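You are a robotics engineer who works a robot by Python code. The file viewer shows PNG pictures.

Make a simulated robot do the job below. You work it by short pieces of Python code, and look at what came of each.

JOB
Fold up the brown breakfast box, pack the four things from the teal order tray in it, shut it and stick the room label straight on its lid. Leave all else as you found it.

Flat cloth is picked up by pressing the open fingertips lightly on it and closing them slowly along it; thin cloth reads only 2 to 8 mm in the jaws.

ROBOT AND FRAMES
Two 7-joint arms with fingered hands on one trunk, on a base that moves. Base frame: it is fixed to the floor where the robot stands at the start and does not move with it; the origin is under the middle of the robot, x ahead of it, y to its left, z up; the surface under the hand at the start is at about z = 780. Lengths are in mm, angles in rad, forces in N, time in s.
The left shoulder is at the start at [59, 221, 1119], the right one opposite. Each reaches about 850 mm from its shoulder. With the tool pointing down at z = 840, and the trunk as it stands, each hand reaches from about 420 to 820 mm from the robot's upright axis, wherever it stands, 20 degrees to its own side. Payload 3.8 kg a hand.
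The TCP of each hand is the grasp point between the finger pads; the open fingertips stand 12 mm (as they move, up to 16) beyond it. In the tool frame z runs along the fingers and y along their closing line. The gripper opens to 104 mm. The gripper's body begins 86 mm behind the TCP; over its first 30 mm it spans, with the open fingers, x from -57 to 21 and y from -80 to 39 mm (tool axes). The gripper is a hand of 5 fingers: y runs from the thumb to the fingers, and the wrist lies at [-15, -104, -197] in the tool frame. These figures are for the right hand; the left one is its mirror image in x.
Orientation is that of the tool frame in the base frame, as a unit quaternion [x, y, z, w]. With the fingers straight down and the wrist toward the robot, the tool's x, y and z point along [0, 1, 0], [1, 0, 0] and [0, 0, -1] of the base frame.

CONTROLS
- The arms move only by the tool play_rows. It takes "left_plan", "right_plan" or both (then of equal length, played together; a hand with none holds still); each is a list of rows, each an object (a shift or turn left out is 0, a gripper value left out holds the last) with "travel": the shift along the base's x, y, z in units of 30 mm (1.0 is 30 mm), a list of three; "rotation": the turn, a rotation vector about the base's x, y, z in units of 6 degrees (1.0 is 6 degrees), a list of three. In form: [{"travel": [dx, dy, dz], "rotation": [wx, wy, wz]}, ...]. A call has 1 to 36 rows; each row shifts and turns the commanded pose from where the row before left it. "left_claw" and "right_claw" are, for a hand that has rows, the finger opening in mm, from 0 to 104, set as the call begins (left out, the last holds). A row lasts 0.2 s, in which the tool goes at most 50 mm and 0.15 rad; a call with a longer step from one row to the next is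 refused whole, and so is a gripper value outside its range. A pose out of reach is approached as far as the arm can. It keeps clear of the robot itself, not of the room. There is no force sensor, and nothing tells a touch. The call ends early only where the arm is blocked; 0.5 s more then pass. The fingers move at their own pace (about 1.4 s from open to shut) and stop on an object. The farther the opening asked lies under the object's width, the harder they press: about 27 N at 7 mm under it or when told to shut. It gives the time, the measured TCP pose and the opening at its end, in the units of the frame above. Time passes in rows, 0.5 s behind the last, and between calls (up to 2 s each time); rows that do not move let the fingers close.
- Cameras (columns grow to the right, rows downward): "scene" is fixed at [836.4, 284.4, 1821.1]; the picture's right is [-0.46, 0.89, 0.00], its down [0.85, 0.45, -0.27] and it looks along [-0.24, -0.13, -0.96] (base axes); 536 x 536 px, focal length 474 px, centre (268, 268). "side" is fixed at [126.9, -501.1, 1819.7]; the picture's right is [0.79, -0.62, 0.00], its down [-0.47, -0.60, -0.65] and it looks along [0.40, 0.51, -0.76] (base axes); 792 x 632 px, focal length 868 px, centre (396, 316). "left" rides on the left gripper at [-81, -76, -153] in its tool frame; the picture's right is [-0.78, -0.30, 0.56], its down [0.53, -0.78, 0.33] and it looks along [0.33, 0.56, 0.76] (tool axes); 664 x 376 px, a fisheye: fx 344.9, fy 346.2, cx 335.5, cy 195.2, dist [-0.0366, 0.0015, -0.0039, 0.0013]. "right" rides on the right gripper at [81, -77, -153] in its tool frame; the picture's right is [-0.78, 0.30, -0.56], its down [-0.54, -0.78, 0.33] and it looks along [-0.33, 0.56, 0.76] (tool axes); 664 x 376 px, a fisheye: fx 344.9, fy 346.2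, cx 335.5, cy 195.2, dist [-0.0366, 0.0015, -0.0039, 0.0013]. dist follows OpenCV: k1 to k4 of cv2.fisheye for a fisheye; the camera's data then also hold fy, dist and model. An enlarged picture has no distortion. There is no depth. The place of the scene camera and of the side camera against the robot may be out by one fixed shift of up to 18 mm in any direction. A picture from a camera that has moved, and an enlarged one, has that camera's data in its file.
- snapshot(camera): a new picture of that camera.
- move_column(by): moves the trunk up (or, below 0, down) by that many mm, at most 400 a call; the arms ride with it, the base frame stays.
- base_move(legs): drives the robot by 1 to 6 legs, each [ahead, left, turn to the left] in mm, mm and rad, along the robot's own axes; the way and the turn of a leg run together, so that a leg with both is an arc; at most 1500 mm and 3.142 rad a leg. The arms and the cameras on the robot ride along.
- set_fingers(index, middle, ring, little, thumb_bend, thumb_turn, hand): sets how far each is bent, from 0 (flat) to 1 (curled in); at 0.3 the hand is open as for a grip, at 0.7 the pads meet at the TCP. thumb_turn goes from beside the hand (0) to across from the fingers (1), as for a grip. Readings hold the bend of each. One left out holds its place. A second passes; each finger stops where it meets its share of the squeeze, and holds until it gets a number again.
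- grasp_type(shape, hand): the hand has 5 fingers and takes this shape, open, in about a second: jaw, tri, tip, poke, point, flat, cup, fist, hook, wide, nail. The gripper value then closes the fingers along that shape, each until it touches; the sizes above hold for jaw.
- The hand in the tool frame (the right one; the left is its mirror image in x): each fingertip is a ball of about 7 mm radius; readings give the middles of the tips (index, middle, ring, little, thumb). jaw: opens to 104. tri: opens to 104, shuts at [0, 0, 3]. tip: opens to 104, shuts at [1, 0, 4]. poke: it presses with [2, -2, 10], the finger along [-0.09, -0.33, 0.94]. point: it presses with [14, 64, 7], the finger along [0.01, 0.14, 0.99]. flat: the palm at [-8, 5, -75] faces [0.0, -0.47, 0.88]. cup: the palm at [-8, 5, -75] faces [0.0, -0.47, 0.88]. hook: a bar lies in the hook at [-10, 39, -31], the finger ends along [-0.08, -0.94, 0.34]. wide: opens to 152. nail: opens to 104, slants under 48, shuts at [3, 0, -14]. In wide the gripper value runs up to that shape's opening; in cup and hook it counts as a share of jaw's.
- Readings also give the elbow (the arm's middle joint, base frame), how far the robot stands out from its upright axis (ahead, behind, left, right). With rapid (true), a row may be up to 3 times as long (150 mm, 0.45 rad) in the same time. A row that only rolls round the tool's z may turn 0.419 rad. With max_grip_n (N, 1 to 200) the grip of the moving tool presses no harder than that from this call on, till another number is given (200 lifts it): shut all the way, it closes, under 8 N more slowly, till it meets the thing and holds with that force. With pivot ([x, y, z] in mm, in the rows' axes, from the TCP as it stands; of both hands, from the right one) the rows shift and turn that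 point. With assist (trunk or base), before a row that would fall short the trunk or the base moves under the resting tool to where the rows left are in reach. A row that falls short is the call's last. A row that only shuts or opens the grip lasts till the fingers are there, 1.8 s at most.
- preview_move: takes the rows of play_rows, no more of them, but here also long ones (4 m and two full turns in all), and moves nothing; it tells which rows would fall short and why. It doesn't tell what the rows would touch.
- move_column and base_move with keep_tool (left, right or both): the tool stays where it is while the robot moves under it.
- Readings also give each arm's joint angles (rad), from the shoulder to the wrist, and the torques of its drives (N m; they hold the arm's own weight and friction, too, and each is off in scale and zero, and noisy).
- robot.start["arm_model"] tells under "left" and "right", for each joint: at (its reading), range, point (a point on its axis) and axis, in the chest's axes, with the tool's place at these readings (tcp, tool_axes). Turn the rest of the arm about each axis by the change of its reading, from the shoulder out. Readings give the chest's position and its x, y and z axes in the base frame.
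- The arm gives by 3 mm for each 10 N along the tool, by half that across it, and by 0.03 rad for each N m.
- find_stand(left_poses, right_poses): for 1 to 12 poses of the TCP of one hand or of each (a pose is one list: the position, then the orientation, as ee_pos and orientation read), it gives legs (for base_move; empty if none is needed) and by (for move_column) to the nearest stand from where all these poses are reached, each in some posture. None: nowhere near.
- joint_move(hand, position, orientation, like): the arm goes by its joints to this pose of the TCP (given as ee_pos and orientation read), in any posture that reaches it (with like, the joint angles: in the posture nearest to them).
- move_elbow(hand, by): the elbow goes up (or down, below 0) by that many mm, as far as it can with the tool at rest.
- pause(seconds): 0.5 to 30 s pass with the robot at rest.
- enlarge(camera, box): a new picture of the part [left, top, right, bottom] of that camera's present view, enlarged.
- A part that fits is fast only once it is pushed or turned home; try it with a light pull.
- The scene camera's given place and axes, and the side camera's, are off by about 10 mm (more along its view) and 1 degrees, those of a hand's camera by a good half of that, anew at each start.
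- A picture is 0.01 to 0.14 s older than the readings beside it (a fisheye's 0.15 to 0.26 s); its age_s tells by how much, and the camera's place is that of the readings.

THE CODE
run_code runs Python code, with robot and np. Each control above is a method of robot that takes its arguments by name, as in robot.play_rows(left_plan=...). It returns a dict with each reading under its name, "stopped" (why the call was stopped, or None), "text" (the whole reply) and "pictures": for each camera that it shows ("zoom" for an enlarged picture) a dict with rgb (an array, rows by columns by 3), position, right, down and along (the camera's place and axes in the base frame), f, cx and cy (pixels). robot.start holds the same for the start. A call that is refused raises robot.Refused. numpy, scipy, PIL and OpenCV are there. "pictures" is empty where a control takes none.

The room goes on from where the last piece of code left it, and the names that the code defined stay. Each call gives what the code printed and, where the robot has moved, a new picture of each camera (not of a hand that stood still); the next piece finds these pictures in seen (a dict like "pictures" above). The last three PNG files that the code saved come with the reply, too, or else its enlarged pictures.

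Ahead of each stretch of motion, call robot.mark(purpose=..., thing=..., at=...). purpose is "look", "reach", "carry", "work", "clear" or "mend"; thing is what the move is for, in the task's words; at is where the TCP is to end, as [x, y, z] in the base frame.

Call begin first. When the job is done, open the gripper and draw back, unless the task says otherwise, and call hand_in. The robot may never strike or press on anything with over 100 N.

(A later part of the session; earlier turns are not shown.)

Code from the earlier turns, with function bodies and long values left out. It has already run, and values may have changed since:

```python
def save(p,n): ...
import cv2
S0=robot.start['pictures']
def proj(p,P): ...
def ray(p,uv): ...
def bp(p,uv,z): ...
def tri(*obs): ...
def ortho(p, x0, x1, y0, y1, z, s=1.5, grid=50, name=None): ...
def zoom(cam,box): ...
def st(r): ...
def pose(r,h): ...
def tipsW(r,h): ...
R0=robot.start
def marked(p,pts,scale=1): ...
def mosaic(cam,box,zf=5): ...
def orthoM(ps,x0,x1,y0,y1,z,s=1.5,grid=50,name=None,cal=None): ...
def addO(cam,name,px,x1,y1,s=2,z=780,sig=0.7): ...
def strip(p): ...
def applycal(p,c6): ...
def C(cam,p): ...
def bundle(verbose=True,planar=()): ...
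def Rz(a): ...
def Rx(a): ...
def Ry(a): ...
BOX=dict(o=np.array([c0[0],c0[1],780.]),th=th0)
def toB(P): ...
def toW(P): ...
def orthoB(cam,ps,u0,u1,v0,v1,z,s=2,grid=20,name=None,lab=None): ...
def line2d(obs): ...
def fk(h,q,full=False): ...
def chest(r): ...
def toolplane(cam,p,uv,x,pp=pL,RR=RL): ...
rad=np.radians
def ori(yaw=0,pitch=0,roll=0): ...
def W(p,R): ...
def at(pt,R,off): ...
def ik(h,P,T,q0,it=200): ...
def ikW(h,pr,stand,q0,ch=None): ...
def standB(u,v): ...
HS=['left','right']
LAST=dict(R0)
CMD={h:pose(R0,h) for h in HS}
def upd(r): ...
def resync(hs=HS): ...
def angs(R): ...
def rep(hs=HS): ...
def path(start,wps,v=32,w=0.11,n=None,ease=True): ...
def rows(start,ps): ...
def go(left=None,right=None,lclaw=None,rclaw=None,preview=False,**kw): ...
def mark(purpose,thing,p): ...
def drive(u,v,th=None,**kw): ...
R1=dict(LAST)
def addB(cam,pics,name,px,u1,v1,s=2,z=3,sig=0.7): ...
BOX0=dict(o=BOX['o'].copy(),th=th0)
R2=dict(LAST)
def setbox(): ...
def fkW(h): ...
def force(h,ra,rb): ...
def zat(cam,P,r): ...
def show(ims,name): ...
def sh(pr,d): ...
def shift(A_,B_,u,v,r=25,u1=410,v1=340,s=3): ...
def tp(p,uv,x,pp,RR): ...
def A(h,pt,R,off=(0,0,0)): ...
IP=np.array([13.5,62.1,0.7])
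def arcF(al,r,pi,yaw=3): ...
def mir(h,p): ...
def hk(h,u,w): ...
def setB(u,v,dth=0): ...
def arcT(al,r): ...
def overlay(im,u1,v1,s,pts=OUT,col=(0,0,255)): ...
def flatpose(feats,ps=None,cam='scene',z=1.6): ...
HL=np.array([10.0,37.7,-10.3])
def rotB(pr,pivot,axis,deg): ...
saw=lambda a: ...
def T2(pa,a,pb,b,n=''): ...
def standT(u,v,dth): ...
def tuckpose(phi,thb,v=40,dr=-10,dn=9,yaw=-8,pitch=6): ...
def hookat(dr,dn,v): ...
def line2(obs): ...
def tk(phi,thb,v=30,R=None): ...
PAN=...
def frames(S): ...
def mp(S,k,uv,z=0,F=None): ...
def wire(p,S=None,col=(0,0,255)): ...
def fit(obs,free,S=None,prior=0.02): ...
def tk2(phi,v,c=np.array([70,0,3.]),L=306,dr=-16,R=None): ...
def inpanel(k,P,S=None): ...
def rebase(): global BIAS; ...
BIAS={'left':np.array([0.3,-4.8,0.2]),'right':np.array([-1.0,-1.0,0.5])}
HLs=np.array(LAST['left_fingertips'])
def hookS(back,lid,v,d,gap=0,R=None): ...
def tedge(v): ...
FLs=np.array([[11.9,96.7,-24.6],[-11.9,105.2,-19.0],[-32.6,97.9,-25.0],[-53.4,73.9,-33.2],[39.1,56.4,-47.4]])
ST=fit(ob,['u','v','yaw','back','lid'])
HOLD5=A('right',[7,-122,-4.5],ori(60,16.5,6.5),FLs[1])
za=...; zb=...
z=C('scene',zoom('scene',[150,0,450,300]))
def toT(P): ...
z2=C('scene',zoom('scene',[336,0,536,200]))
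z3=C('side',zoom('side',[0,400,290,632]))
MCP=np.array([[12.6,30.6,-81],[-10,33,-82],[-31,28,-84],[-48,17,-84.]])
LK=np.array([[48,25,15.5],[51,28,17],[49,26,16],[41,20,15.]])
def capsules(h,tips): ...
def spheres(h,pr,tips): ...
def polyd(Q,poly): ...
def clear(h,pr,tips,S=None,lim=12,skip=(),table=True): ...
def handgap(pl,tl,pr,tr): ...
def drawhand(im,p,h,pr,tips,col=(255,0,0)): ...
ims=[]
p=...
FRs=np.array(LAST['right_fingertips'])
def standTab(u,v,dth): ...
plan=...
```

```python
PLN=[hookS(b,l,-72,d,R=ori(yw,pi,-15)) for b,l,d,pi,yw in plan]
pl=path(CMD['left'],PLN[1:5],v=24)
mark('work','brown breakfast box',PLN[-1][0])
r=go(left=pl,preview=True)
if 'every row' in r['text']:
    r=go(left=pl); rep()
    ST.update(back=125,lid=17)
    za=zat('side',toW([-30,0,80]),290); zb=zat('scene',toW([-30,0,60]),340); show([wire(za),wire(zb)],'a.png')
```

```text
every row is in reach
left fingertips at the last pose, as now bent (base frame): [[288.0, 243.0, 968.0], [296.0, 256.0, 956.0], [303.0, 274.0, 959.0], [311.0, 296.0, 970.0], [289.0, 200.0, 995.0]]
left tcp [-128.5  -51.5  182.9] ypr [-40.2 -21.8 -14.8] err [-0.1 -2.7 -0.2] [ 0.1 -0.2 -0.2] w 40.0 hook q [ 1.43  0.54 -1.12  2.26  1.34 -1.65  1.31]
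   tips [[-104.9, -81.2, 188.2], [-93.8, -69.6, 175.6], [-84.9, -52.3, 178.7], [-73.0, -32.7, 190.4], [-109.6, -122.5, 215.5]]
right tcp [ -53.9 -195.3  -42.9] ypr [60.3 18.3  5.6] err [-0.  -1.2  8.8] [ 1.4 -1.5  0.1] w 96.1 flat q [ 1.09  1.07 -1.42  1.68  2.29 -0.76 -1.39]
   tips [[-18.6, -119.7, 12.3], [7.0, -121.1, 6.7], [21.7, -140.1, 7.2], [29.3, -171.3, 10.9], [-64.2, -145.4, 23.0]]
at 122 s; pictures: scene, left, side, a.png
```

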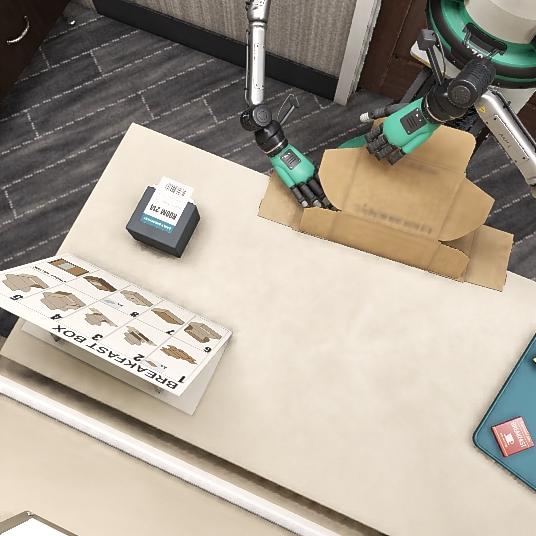

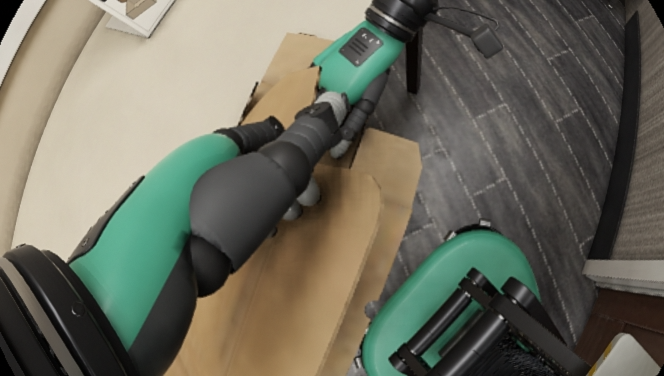

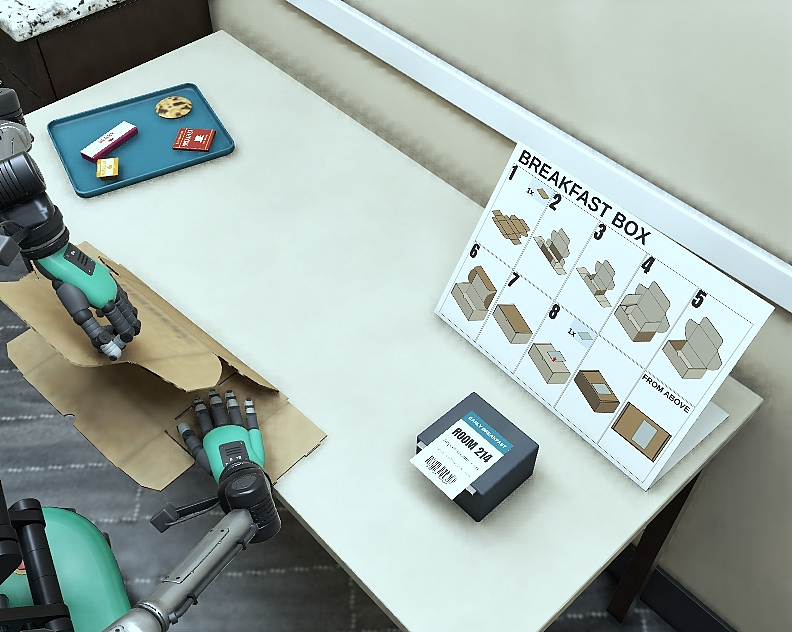

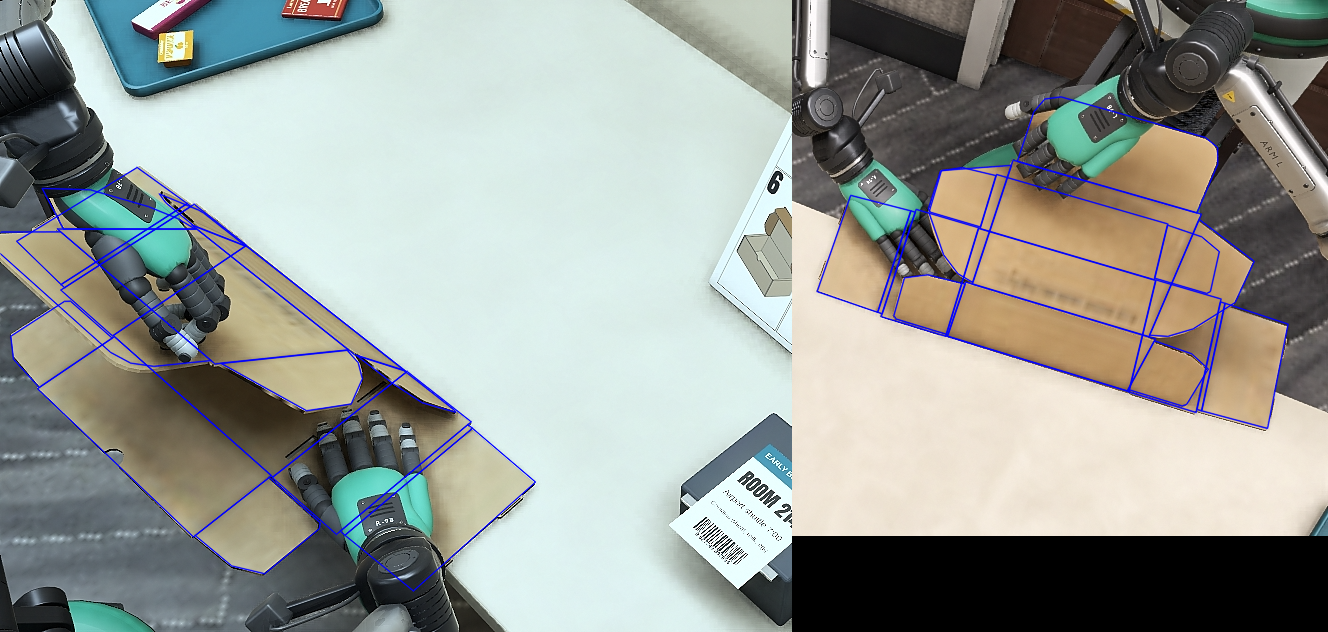

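```python
deep=hookS(144,15,-72,98,R=ori(-49,-13,-15))
pl=path(CMD['left'],[PLN[5],deep],v=22)
r=go(left=pl,preview=True)
if 'every row' in r['text']:
    r=go(left=pl); rep()
    ST.update(back=144,lid=15)
    za=zat('side',toW([-30,0,80]),290); zb=zat('scene',toW([-30,0,60]),340); show([wire(za),wire(zb)],'a.png')
```

```text
every row is in reach
left fingertips at the last pose, as now bent (base frame): [[270.0, 243.0, 895.0], [282.0, 253.0, 884.0], [291.0, 271.0, 887.0], [300.0, 293.0, 897.0], [264.0, 204.0, 926.0]]
left tcp [-142.9  -50.   105.6] ypr [-49.2 -13.1 -14.9] err [-1.6 -5.7  0.1] [ 0.1  0.  -0.2] w 39.9 hook q [ 1.26  0.65 -1.27  2.39  1.01 -1.44  1.2 ]
   tips [[-123.7, -81.5, 116.3], [-110.6, -71.5, 105.5], [-99.5, -56.1, 106.3], [-86.5, -36.8, 117.2], [-136.0, -118.6, 146.9]]
right tcp [ -53.8 -195.2  -43. ] ypr [60.3 18.3  5.6] err [ 0.1 -1.1  8.7] [ 1.4 -1.5  0.1] w 96.1 flat q [ 1.09  1.07 -1.42  1.68  2.29 -0.76 -1.39]
   tips [[-18.5, -119.6, 12.2], [6.0, -120.5, 8.0], [21.8, -140.1, 7.1], [29.2, -172.3, 11.7], [-64.1, -145.3, 22.9]]
at 123 s; pictures: scene, left, side, a.png
```

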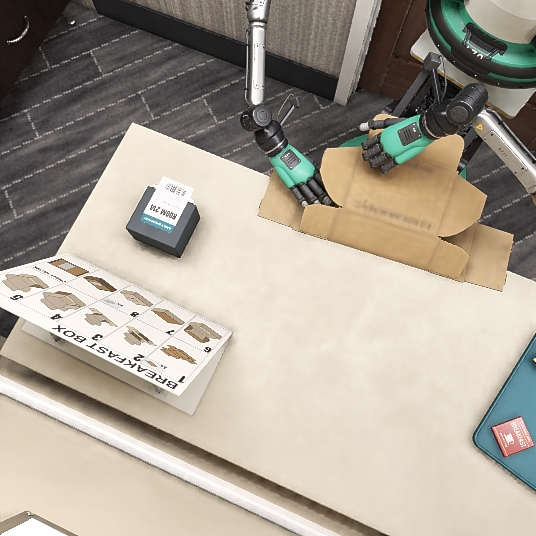

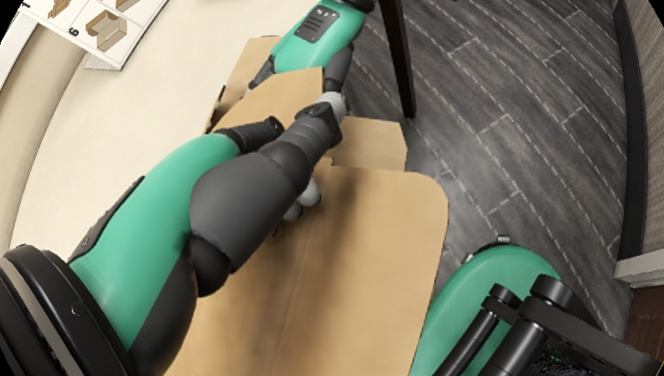

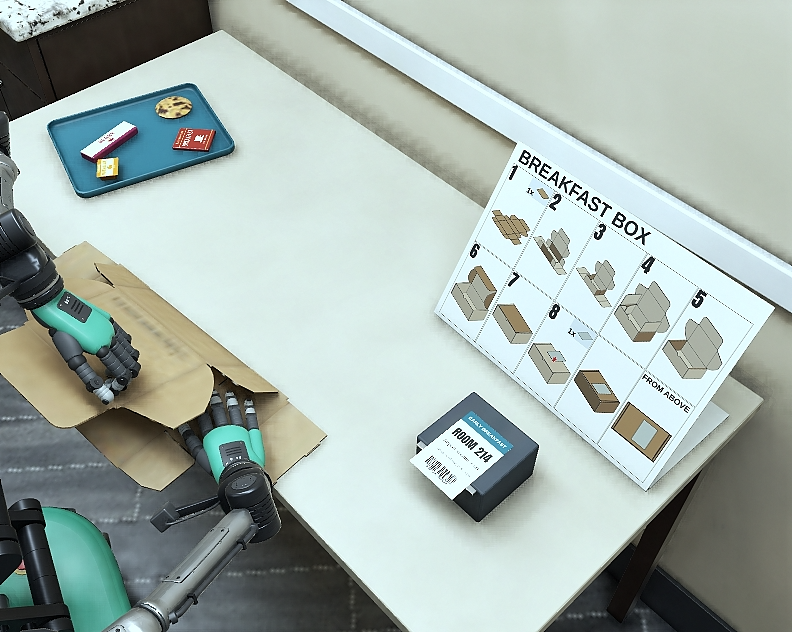

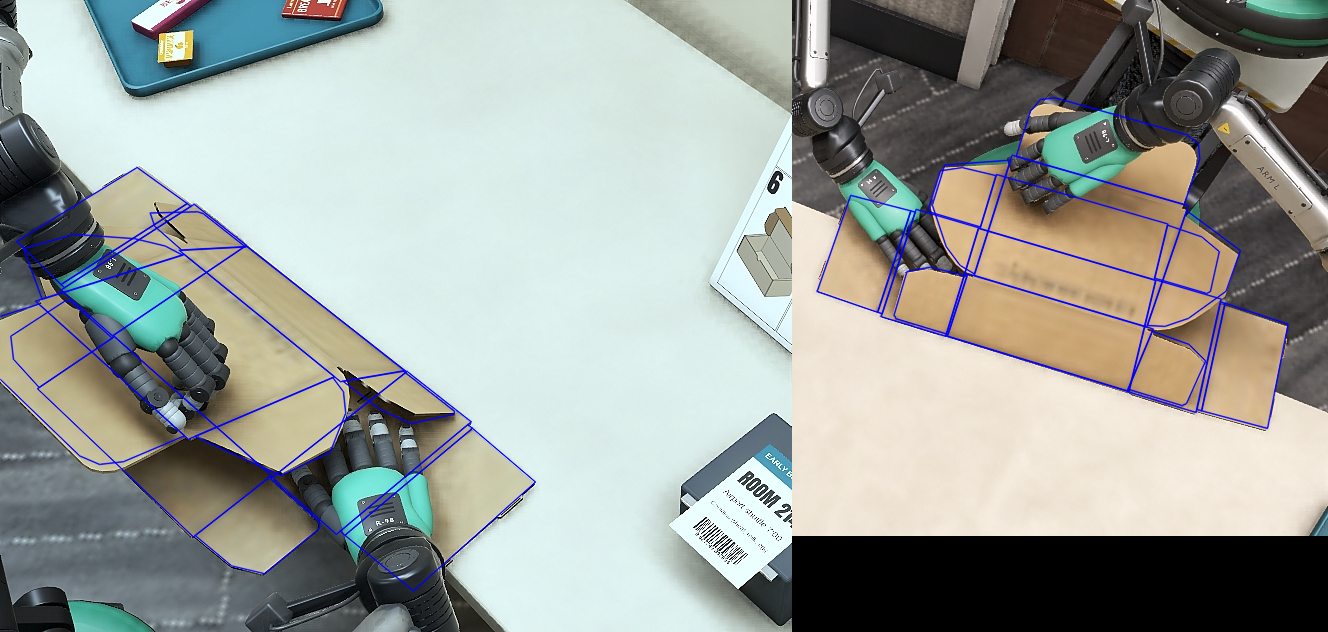

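```python
back_=[(135,15,85,-18,-45),(125,14,65,-22,-40),(113,13,42,-20,-33),(102,12,28,-10,-27),(90,10,20,0,-20),(78,9,14,6,-17)]
wp=[hookS(b,l,-72,d,R=ori(yw,pi,-15)) for b,l,d,pi,yw in back_]
mark('clear','brown breakfast box',wp[-1][0])
r=go(left=path(CMD['left'],wp,v=32)); rep(['left'])
ST.update(back=84,lid=9)
za=zat('side',toW([20,0,110]),290); zb=zat('scene',toW([20,0,60]),340); show([wire(za),wire(zb)],'a.png')
```

```text
left tcp [ 85.3 -73.1 283.2] ypr [-17.1   6.  -15.2] err [-0.7 -3.8 -0.2] [-0.2  0.  -0.1] w 40.3 hook q [ 1.63  0.62 -1.1   2.    0.95 -1.6   1.39]
   tips [[114.5, -85.2, 304.9], [123.3, -70.7, 294.1], [121.8, -51.3, 293.8], [117.6, -27.2, 301.8], [116.8, -119.4, 340.9]]
at 127 s; pictures: scene, left, side, a.png
```

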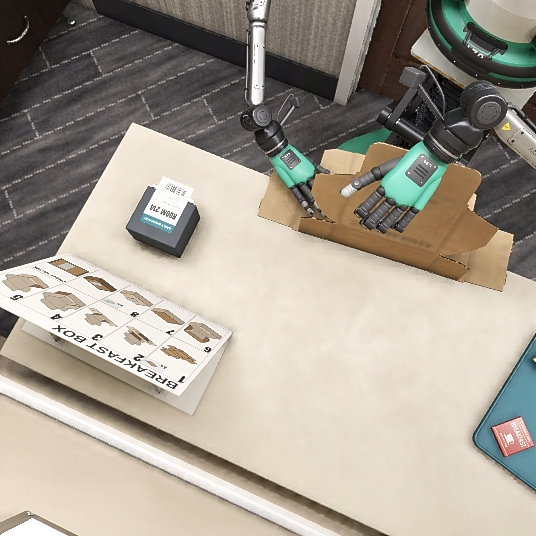

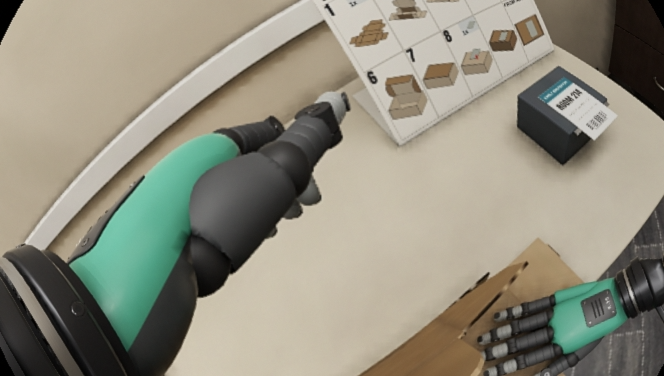

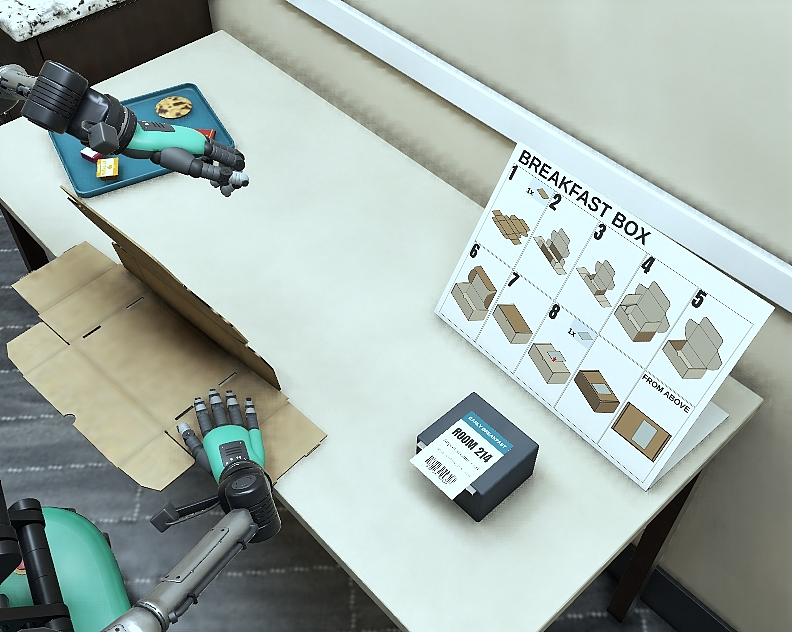

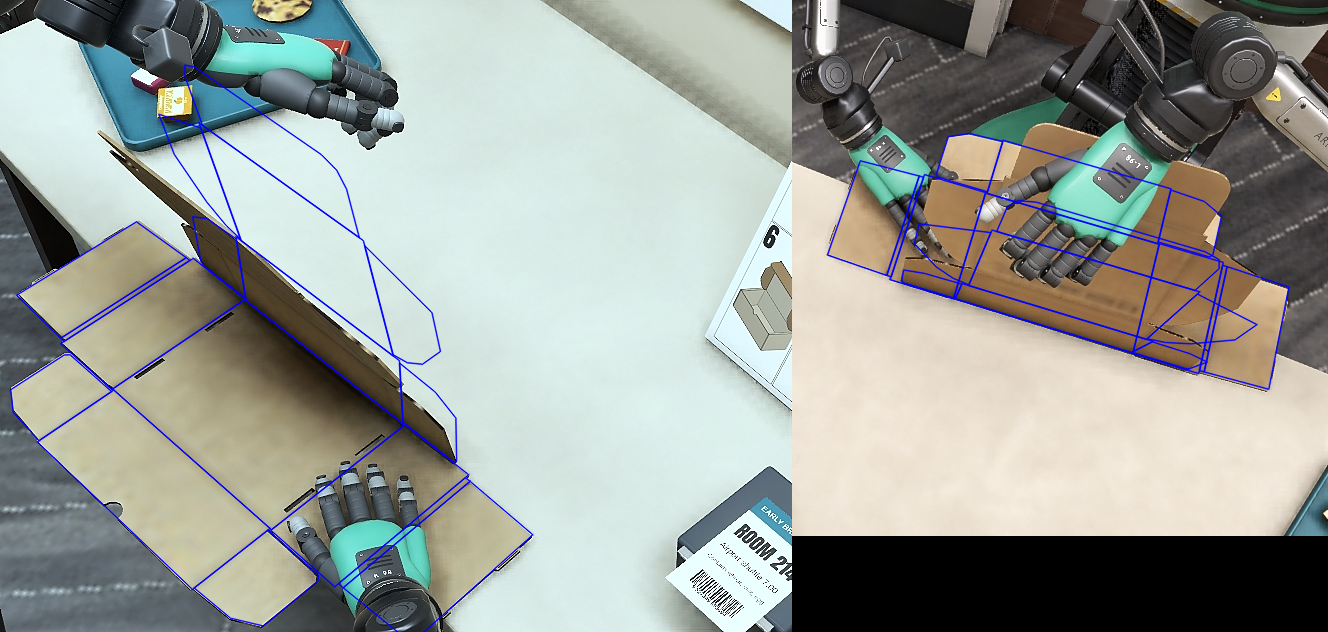

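```python
import inspect
for k in PAN: print(k,PAN[k])
print(LAST.keys())
rep()
za=zat('side',toW([20,0,130]),330); zb=zat('scene',toW([20,0,130]),330)
S1=dict(ST,back=100,lid=15)
show([wire(za,S1)],'a.png'); show([wire(zb,S1)],'b.png')
pl=C('left',robot.snapshot(camera='left')['pictures']['left']); pr_=C('right',robot.snapshot(camera='right')['pictures']['right'])
show([pl,pr_],'c.png')
print(za['rgb'].shape,zb['rgb'].shape)
```

```text
bot (None, None, None, [(-77.5, -118), (77.5, -118), (77.5, 118), (-77.5, 118)])
front ('bot', (-77.5, 0), (-1, 0), [(-77.5, -116), (-159.8, -116), (-159.8, 116), (-77.5, 116)])
back ('bot', (77.5, 0), (1, 0), [(77.5, -116), (161, -116), (161, 116), (77.5, 116)])
lid ('back', (161, 0), (1, 0), [(161, -108), (311, -108), (311, 108), (161, 108)])
tuck ('lid', (311, 0), (1, 0), [(311, -103), (366, -103), (382, -96), (388.5, -80), (388.5, 80), (382, 96), (366, 103), (311, 103)])
efL ('front', (0, 116), (0, 1), [(-80, 116), (-80, 184), (-84, 188), (-142, 188), (-155.5, 162), (-158, 116)])
ebL ('back', (0, 116), (0, 1), [(80, 116), (80, 184), (84, 188), (142, 188), (155.5, 162), (158, 116)])
dustL ('lid', (0, 108), (0, 1), [(163, 108), (168, 128), (185, 151), (228, 182), (278, 182), (305, 108)])
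sideL ('bot', (0, 118), (0, 1), [(-78.2, 118), (-78.2, 203), (78.2, 203), (78.2, 118)])
stripL ('sideL', (0, 203), (0, 1), [(-74, 203), (-74, 209), (74, 209), (74, 203)])
inL ('stripL', (0, 209), (0, 1), [(-74, 209), (-71, 290.7), (71, 290.7), (74, 209)])
efR ('front', (0, -116), (0, -1), [(-80, -116), (-80, -184), (-84, -188), (-142, -188), (-155.5, -162), (-158, -116)])
ebR ('back', (0, -116), (0, -1), [(80, -116), (80, -184), (84, -188), (142, -188), (155.5, -162), (158, -116)])
dustR ('lid', (0, -108), (0, -1), [(163, -108), (168, -128), (185, -151), (228, -182), (278, -182), (305, -108)])
sideR ('bot', (0, -118), (0, -1), [(-78.2, -118), (-78.2, -203), (78.2, -203), (78.2, -118)])
stripR ('sideR', (0, -203), (0, -1), [(-74, -203), (-74, -209), (74, -209), (74, -203)])
inR ('stripR', (0, -209), (0, -1), [(-74, -209), (-71, -290.7), (71, -290.7), (74, -209)])
dict_keys(['stopped', 'text', 'time_s', 'left_ee_pos', 'left_orientation', 'left_gripper_width', 'left_shape', 'left_bend', 'left_fingertips', 'left_joint angles', 'left_joint torques', 'left_elbow', 'right_ee_pos', 'right_orientation', 'right_gripper_width', 'right_shape', 'right_bend', 'right_fingertips', 'right_joint angles', 'right_joint torques', 'right_elbow', 'trunk travel left (down, up)', 'robot x, y, heading', 'stands out', 'chest position', 'chest axes', 'pictures', 'arm_model', "left joints allow a turn about the tool's z of", "right joints allow a turn about the tool's z of"])
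left tcp [ 85.3 -73.1 283.2] ypr [-17.1   6.  -15.2] err [-0.7 -3.8 -0.2] [-0.2  0.  -0.1] w 40.3 hook q [ 1.63  0.62 -1.1   2.    0.95 -1.6   1.39]
   tips [[114.5, -85.2, 304.9], [123.3, -70.7, 294.1], [121.8, -51.3, 293.8], [117.6, -27.2, 301.8], [116.8, -119.4, 340.9]]
right tcp [ -53.6 -195.2  -43. ] ypr [60.2 18.5  5.5] err [ 0.3 -1.2  8.7] [ 1.5 -1.6  0. ] w 96.1 flat q [ 1.09  1.06 -1.42  1.67  2.3  -0.76 -1.4 ]
   tips [[-18.3, -119.7, 12.4], [6.3, -121.4, 8.4], [21.9, -140.2, 7.4], [29.3, -172.5, 11.9], [-64.1, -145.4, 22.9]]
(632, 792, 3) (536, 536, 3)
at 127 s; pictures: a.png, b.png, c.png
```

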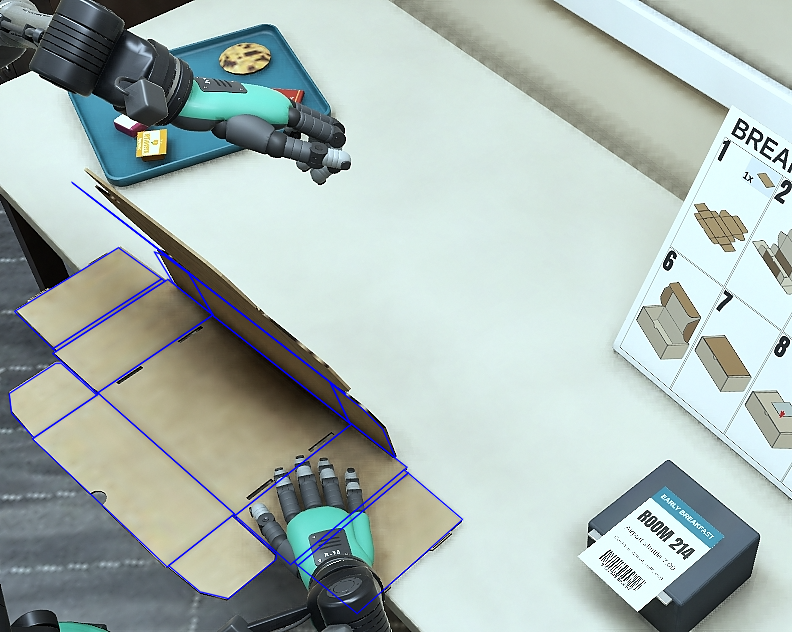

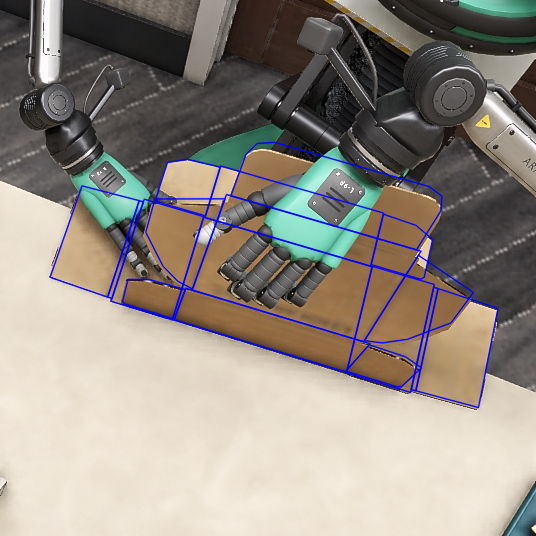

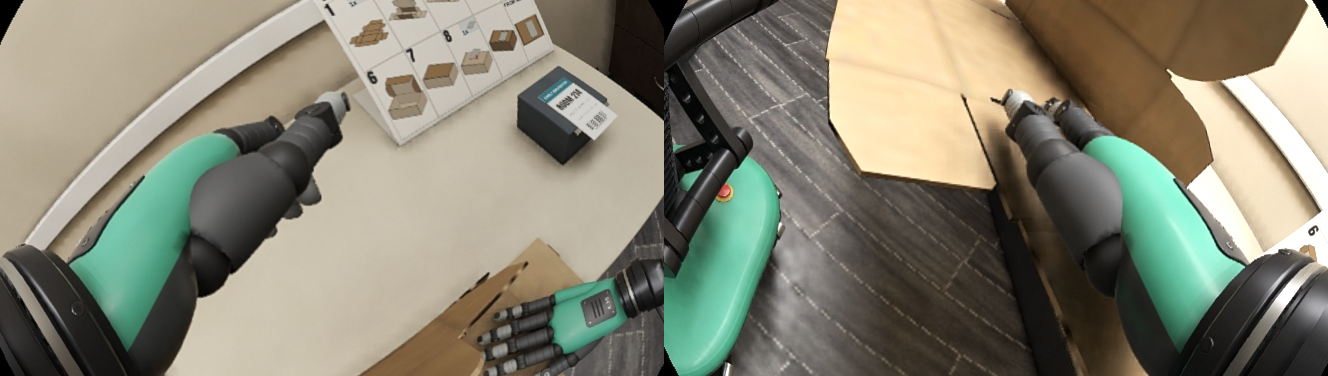

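```python
S1=dict(ST,back=99,lid=12)
z1=zat('scene',toW([0,0,150]),220); z2=zat('side',toW([30,0,150]),230)
big=lambda im,s=1.6: cv2.resize(np.asarray(im).astype(np.uint8),None,fx=s,fy=s,interpolation=cv2.INTER_CUBIC)
show([big(z1['rgb']),big(wire(z1,S1))],'a.png'); show([z2,wire(z2,S1)],'b.png')
```

```text
at 127 s; pictures: a.png, b.png
```

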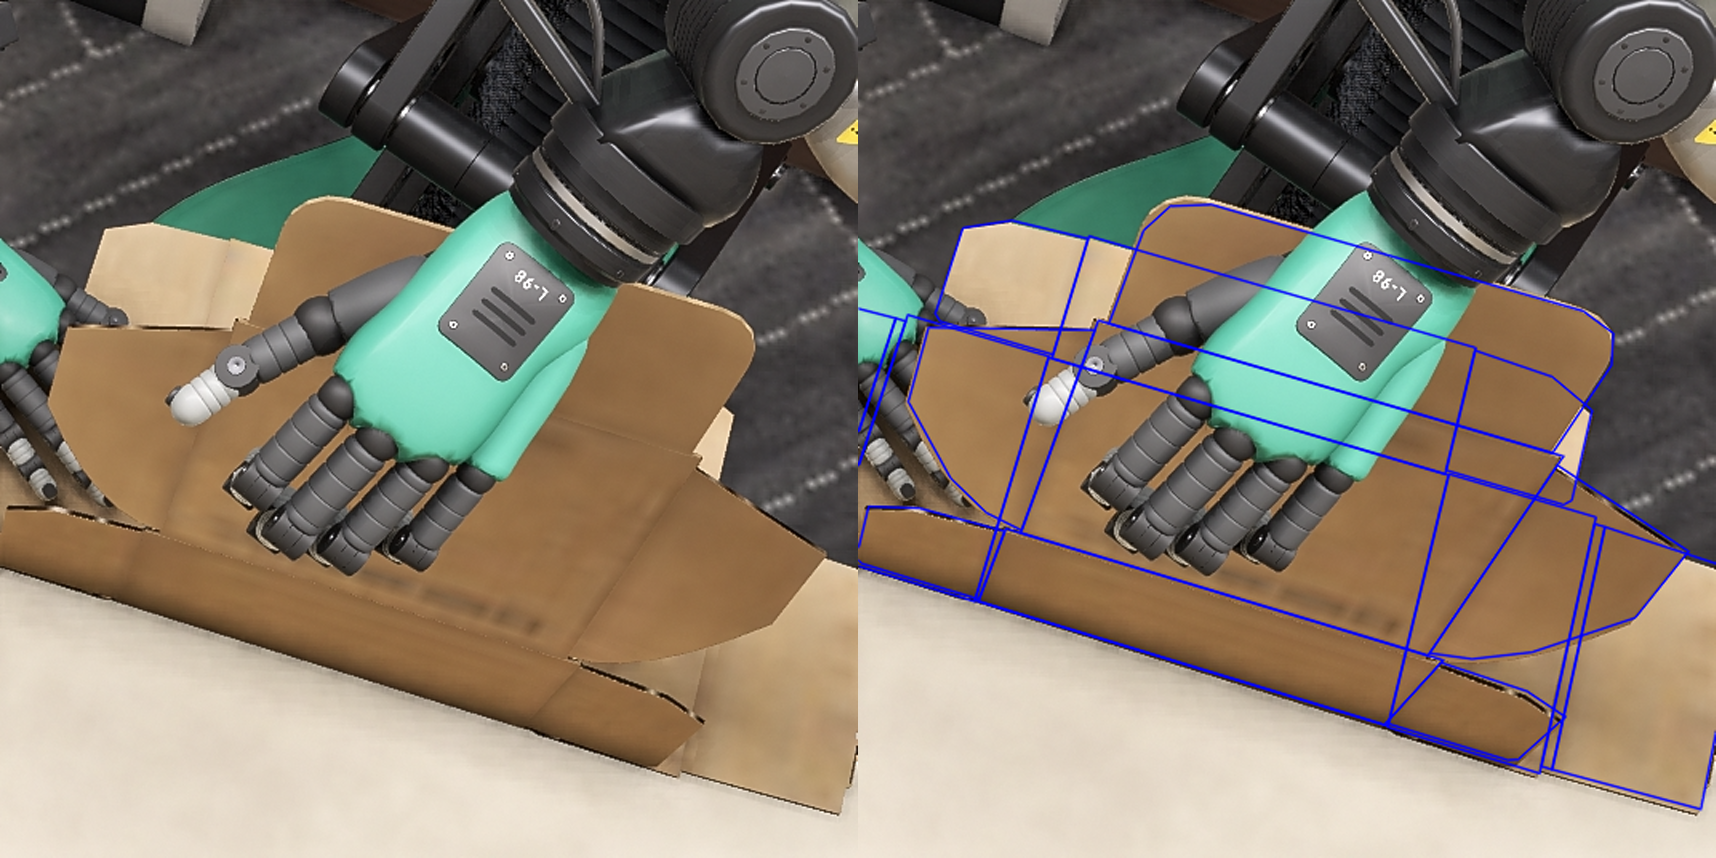

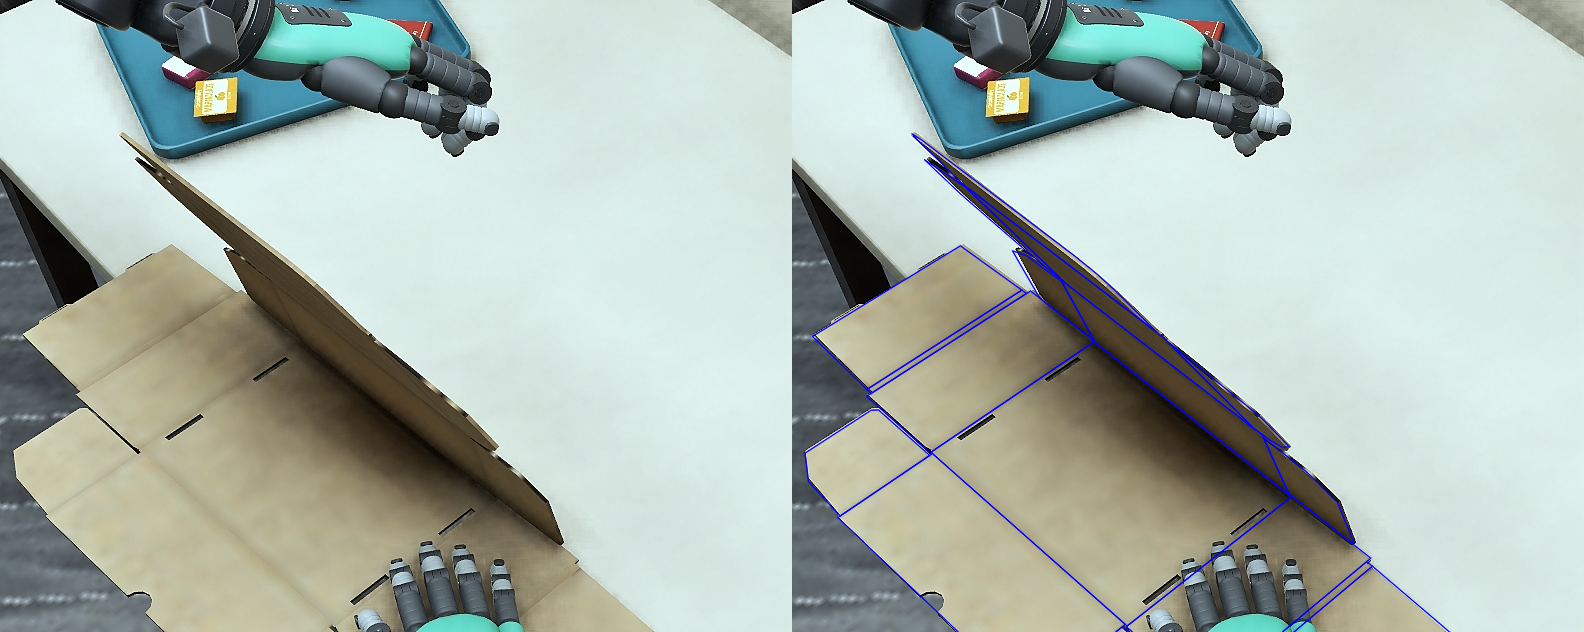

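```python
ST.update(back=99,lid=12.5)
print(MCP,LK,HLs,FLs,IP)
print(LAST['trunk travel left (down, up)'],LAST['stands out'],LAST['chest position'],LAST['left_bend'],LAST['right_bend'])
print(LAST['left_fingertips'])
for h in HS: print([np.round(j['range'],2).tolist() for j in robot.start['arm_model'][h]['joints']] if 'joints' in robot.start['arm_model'][h] else robot.start['arm_model'][h])
```

```text
[[ 12.6  30.6 -81. ]
 [-10.   33.  -82. ]
 [-31.   28.  -84. ]
 [-48.   17.  -84. ]] [[48.  25.  15.5]
 [51.  28.  17. ]
 [49.  26.  16. ]
 [41.  20.  15. ]] [[ -8.4  32.8 -17.9]
 [ 10.2  37.3  -9.7]
 [ 27.7  30.3 -15.4]
 [ 46.9  20.9 -29.8]
 [-49.8  48.7 -42.3]] [[ 11.9  96.7 -24.6]
 [-11.9 105.2 -19. ]
 [-32.6  97.9 -25. ]
 [-53.4  73.9 -33.2]
 [ 39.1  56.4 -47.4]] [13.5 62.1  0.7]
[-201.0, 256.0] [599.0, 375.0, 439.0, 531.0] [-28.8, 361.4, 1126.9] [0.59, 0.52, 0.58, 0.68, 0.76, 0.14] [0.01, 0.0, 0.0, 0.0, 0.7, 0.0]
[[-8.6, 33.4, -16.8], [10.1, 36.9, -10.2], [27.7, 30.3, -15.4], [46.6, 20.6, -29.9], [-48.9, 48.3, -41.7]]
{'at': [0.46792, 0.82764, 0.35936, 2.18131, 0.93672, -1.87605, 0.24068], 'range': [[-1.15192, 2.96706], [-0.40143, 2.56563], [-2.56563, 2.56563], [0.03491, 2.51327], [-2.86234, 2.86234], [-2.00713, 2.00713], [-3.00197, 3.00197]], 'point': [[39.7, 152.0, 0.2], [39.7, 221.0, 0.2], [66.4, 285.5, -52.7], [150.1, 443.1, -156.7], [213.1, 441.1, -67.7], [305.3, 390.4, 128.9], [345.5, 390.4, 91.3]], 'axis': [[0.0, -1.0, -0.0001], [0.8924, 0.0, 0.4513], [-0.3053, -0.7364, 0.6037], [0.6249, -0.6333, -0.4565], [-0.4137, 0.2273, -0.8816], [-0.1631, -0.9712, -0.1738], [-0.73, 0.0003, 0.6834]], 'slides': [False, False, False, False, False, False, False], 'tcp': [442.1, 375.4, -47.5], 'tool_axes': [[0.0002, 1.0, -0.0002], [0.9851, -0.0002, 0.1717], [0.1717, -0.0002, -0.9851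]]}
{'at': [1.33762, 0.47613, -0.83933, 1.73468, 0.69935, -1.73276, 0.82833], 'range': [[-1.15192, 2.96706], [-0.40143, 2.56563], [-2.56563, 2.56563], [0.03491, 2.51327], [-2.86234, 2.86234], [-2.00713, 2.00713], [-3.00197, 3.00197]], 'point': [[39.7, -152.2, 0.2], [39.7, -221.2, 0.2], [115.4, -261.3, -17.8], [306.6, -335.4, -42.8], [369.7, -269.3, 16.6], [445.2, -107.1, 149.8], [485.3, -107.1, 112.2]], 'axis': [[0.0, -1.0, -0.0001], [-0.2307, 0.0001, -0.973], [0.8648, -0.4583, -0.2051], [-0.1262, -0.5938, 0.7947], [0.3384, 0.7273, 0.5971], [0.5037, -0.676, 0.5379], [0.7298, -0.0001, -0.6836]], 'slides': [False, False, False, False, False, False, False], 'tcp': [581.9, -92.1, -26.6], 'tool_axes': [[0.0, 1.0, -0.0002], [0.9852, 0.0, 0.1715], [0.1715, -0.0002, -0.9852]]}
at 127 s; pictures: none, as the robot has not moved
```

```python
def touch(h,R,tips,S,k,uv,side,ref,gap=0,names=None):
    "pose with tool point ref opposite the panel point uv; side +1 = inner face, -1 = outer face; nearest named part at gap"
    Rp,t=frames(S)[k]; n=Rp[:,2]*side; p0=Rp@np.array([uv[0],uv[1],0])+t
    pr=A(h,p0,R,ref); P,R_,N=spheres(h,pr,tips)
    m=np.array([(x in names) if names else (x[0] in 'imrlt' and len(x)==2) for x in N])
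    d=((P[m]-p0)@n-R_[m]-0.8).min()
    return A(h,p0+n*(gap-d),R,ref)
def tipsT(h): return np.array(LAST[h+'_fingertips'])
Rl=ori(-25,10,-8)
def lidS(b): 
    l=np.interp(b,[55,75,99,110],[-14,0,12.5,12.5]); return dict(ST,back=b,lid=l)
KN=HL+np.array([0,25,-18])
push=[touch('left',Rl,HLs,lidS(b),'tuck',(352,-45),1,KN) for b in (99,92,85,78,71,64,58)]
pre=touch('left',Rl,HLs,ST,'tuck',(356,-45),1,KN,gap=14)
w1=A('left',[40,-55,322],ori(-20,8,-12),HL); w2=A('left',[-55,-45,322],Rl,HL)
P1=path(CMD['left'],[w1,w2,pre])
for p in P1: print(toB(p[0]).round(0),clear('left',p,HLs,lim=20),handgap(p,HLs,pose(LAST,'right'),FLs))
for p,b in zip(push,(99,92,85,78,71,64,58)): print(b,toB(p[0]).round(0),clear('left',p,HLs,lidS(b),lim=6))
_=go(left=P1+path(pre,push,v=22),preview=True)
```

```text
[ 81. -68. 286.] {} (296, 'm3', 'm1')
[ 64. -64. 293.] {} (297, 'm3', 'i1')
[ 38. -57. 303.] {} (297, 'm3', 'i1')
[ 11. -52. 308.] {} (296, 'm3', 'i1')
[-20. -47. 309.] {} (291, 'm3', 'i1')
[-57. -41. 308.] {'tuck:m3': 19} (288, 'm3', 'i1')
[-85. -37. 307.] {} (289, 'm3', 'i1')
[-93. -36. 305.] {} (287, 'm3', 'i1')
[-93. -35. 285.] {'tuck:m2': 17, 'tuck:r2': 18, 'tuck:m3': 19, 'tuck:r3': 19} (269, 'm3', 'i1')
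[-93. -33. 251.] {'tuck:r1': 5, 'tuck:r2': 6, 'tuck:m1': 7, 'tuck:m2': 8, 'tuck:l1': 11, 'tuck:l2': 12, 'tuck:l3': 20, 'tuck:i1': 20} (240, 'm3', 'i1')
[-93. -31. 226.] {'tuck:r1': 11, 'tuck:m1': 11, 'tuck:r2': 12, 'tuck:m2': 12, 'tuck:l1': 14, 'tuck:l2': 15} (218, 'm3', 'i1')
[-93. -30. 217.] {'tuck:r1': 14, 'tuck:m1': 14, 'tuck:r2': 15, 'tuck:m2': 15, 'tuck:l1': 17, 'tuck:l2': 18} (210, 'm3', 'i1')
99 [-78. -30. 218.] {'tuck:r1': 0, 'tuck:m1': 0, 'tuck:r2': 1, 'tuck:m2': 1, 'tuck:l1': 3, 'tuck:l2': 4}
92 [-33. -30. 232.] {'tuck:r1': 0, 'tuck:r2': 1, 'tuck:m1': 1, 'tuck:m2': 2, 'tuck:l1': 4, 'tuck:l2': 5}
85 [ 15. -30. 238.] {'tuck:r1': 0, 'tuck:r2': 1, 'tuck:m1': 1, 'tuck:m2': 2, 'tuck:l1': 5}
78 [ 62. -30. 235.] {'tuck:r1': 0, 'tuck:r2': 1, 'tuck:m1': 1, 'tuck:m2': 2, 'tuck:r3': 6, 'tuck:m3': 6, 'tuck:l1': 6}
71 [110. -30. 223.] {'tuck:r2': 0, 'tuck:m2': 0, 'tuck:r3': 1, 'tuck:m3': 1, 'tuck:r1': 1, 'tuck:m1': 2}
64 [153. -30. 204.] {'tuck:r2': 0, 'tuck:m2': 0, 'tuck:m3': 1, 'tuck:r3': 2}
58 [186. -30. 181.] {'tuck:r2': 0, 'tuck:m2': 0, 'tuck:m3': 1, 'tuck:r3': 2}
left hand would fall short: row 11 (row 11: joint 4 at its end (1 is at the shoulder); short by 23.0 mm and 0.0 rad; another posture of the arm reaches the last pose; with assist the robot looks for a place from which the rows are in reach)
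left fingertips at the last pose, as now bent (base frame): [[593.0, 327.0, 984.0], [603.0, 342.0, 976.0], [601.0, 362.0, 979.0], [595.0, 385.0, 988.0], [594.0, 288.0, 1017.0]]
at 127 s; pictures: scene, side
```

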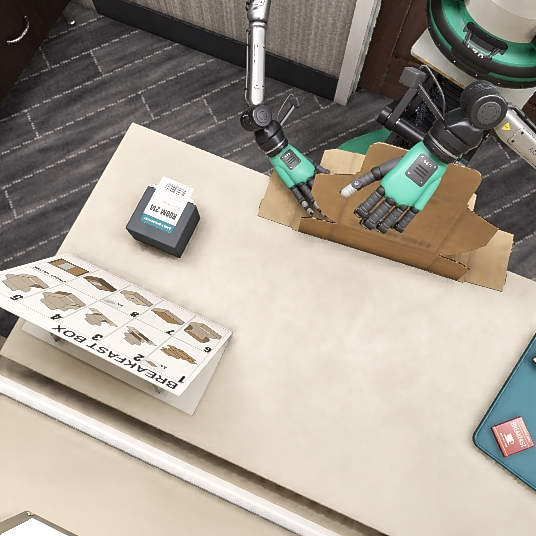

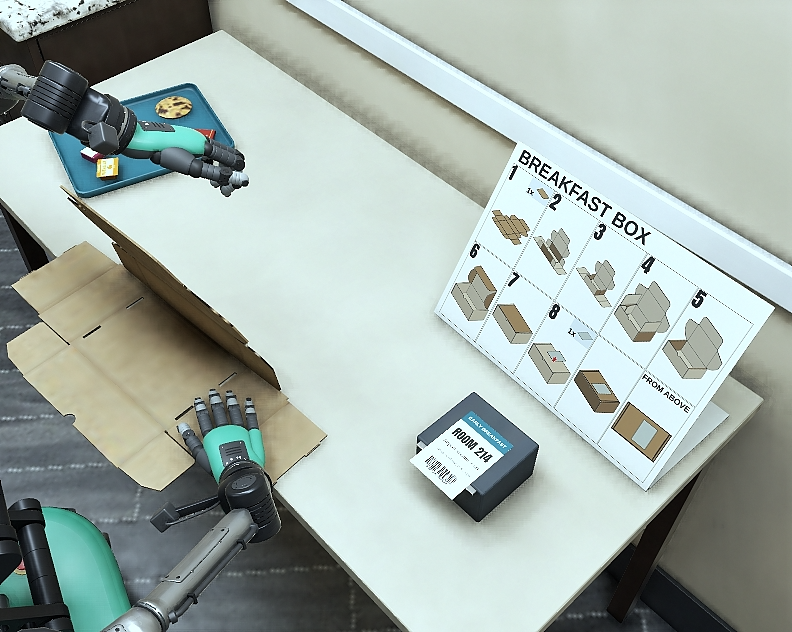

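```python
Rl=ori(-12,0,-6)
BS=(99,92,85,78,71,64,58)
push=[touch('left',Rl,HLs,lidS(b),'tuck',(358,-50),1,KN) for b in BS]
pre=touch('left',Rl,HLs,ST,'tuck',(368,-50),1,KN,gap=16)
w1=A('left',[30,-60,320],ori(-15,4,-10),HL); w2=A('left',[-62,-52,316],Rl,HL)
P1=path(CMD['left'],[w1,w2,pre])
for p in P1: print(toB(p[0]).round(0),clear('left',p,HLs,lim=16))
for p,b in zip(push,BS): print(b,toB(p[0]).round(0),clear('left',p,HLs,lidS(b),lim=6))
_=go(left=P1+path(pre,push,v=22),preview=True)
```

```text
[ 81. -68. 286.] {}
[ 64. -66. 292.] {}
[ 39. -63. 301.] {}
[ 13. -60. 307.] {}
[-14. -57. 309.] {}
[-47. -54. 309.] {}
[-80. -52. 308.] {}
[-100.  -50.  307.] {}
[-104.  -49.  297.] {}
[-106.  -47.  268.] {'tuck:m1': 15, 'tuck:m2': 16}
[-106.  -45.  245.] {'tuck:m1': 13, 'tuck:m2': 14}
[-106.  -45.  237.] {}
99 [-88. -45. 233.] {'tuck:m1': 0, 'tuck:m2': 1, 'tuck:r1': 3, 'tuck:r2': 4}
92 [-41. -45. 248.] {'tuck:m1': 0, 'tuck:m2': 1, 'tuck:r1': 3, 'tuck:r2': 4}
85 [  8. -45. 254.] {'tuck:m1': 0, 'tuck:m2': 1, 'tuck:r1': 3, 'tuck:r2': 4}
78 [ 57. -45. 251.] {'tuck:m1': 0, 'tuck:m2': 1, 'tuck:r1': 4, 'tuck:r2': 5}
71 [107. -45. 238.] {'tuck:m1': 0, 'tuck:m2': 1, 'tuck:m3': 3, 'tuck:r1': 3, 'tuck:r2': 4}
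64 [152. -45. 217.] {'tuck:m2': 0, 'tuck:m3': 1, 'tuck:m1': 4, 'tuck:r2': 5, 'tuck:r3': 6}
58 [186. -45. 194.] {'tuck:m2': 0, 'tuck:m3': 1, 'tuck:r2': 5, 'tuck:r3': 6}
every row is in reach
left fingertips at the last pose, as now bent (base frame): [[601.0, 317.0, 991.0], [606.0, 334.0, 983.0], [601.0, 353.0, 987.0], [592.0, 374.0, 999.0], [615.0, 278.0, 1020.0]]
at 127 s; pictures: scene, side
```

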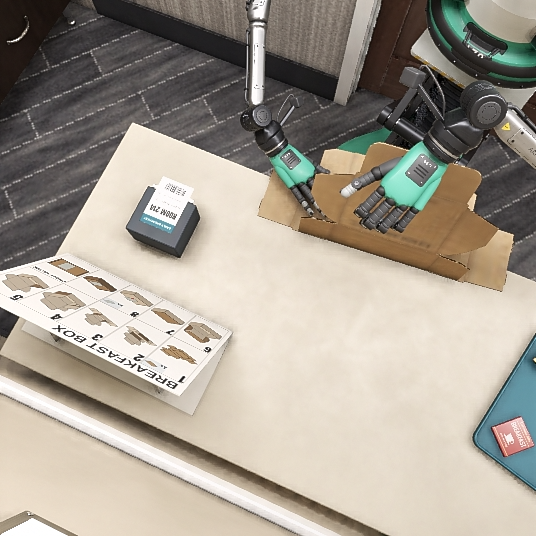

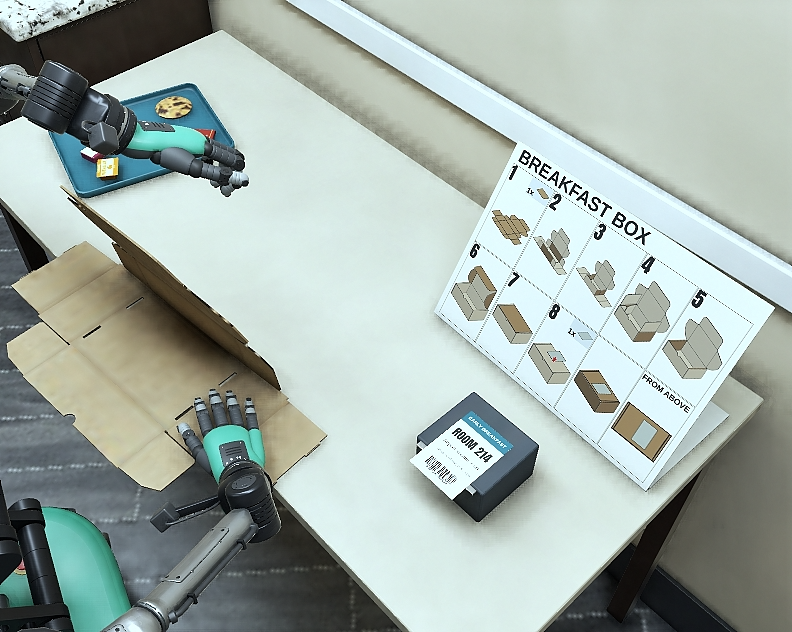

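```python
mark('reach','lid of the breakfast box',pre[0]); r=go(left=P1)
mark('work','lid and back wall of the breakfast box',push[5][0]); r=go(left=path(CMD['left'],push[:6],v=24))
rep()
za=zat('side',toW([100,0,100]),300); zb=zat('scene',toW([100,0,100]),300)
S1=lidS(64); show([za,wire(za,S1)],'a.png'); show([big(zb['rgb'],1.4),big(wire(zb,S1),1.4)],'b.png')
```

```text
left tcp [151.7 -48.9 216.7] ypr [-12.  -0.  -6.] err [-0.5 -4.1 -0.3] [ 0.  0. -0.] w 40.3 hook q [ 1.97  0.65 -1.64  1.78  1.16 -1.34  1.38]
   tips [[183.0, -62.5, 234.3], [190.0, -46.0, 226.6], [187.5, -26.7, 229.1], [182.2, -4.8, 241.5], [189.8, -102.2, 263.2]]
right tcp [ -54.3 -196.4  -42.5] ypr [60.1 18.3  5.5] err [-0.4 -2.4  9.2] [ 1.4 -1.5 -0.1] w 96.1 flat q [ 1.11  1.07 -1.46  1.67  2.32 -0.75 -1.41]
   tips [[-18.9, -120.9, 12.7], [5.8, -122.6, 8.7], [20.6, -141.1, 7.2], [28.7, -173.8, 12.3], [-64.6, -146.5, 23.3]]
at 133 s; pictures: scene, left, side, a.png, b.png
```

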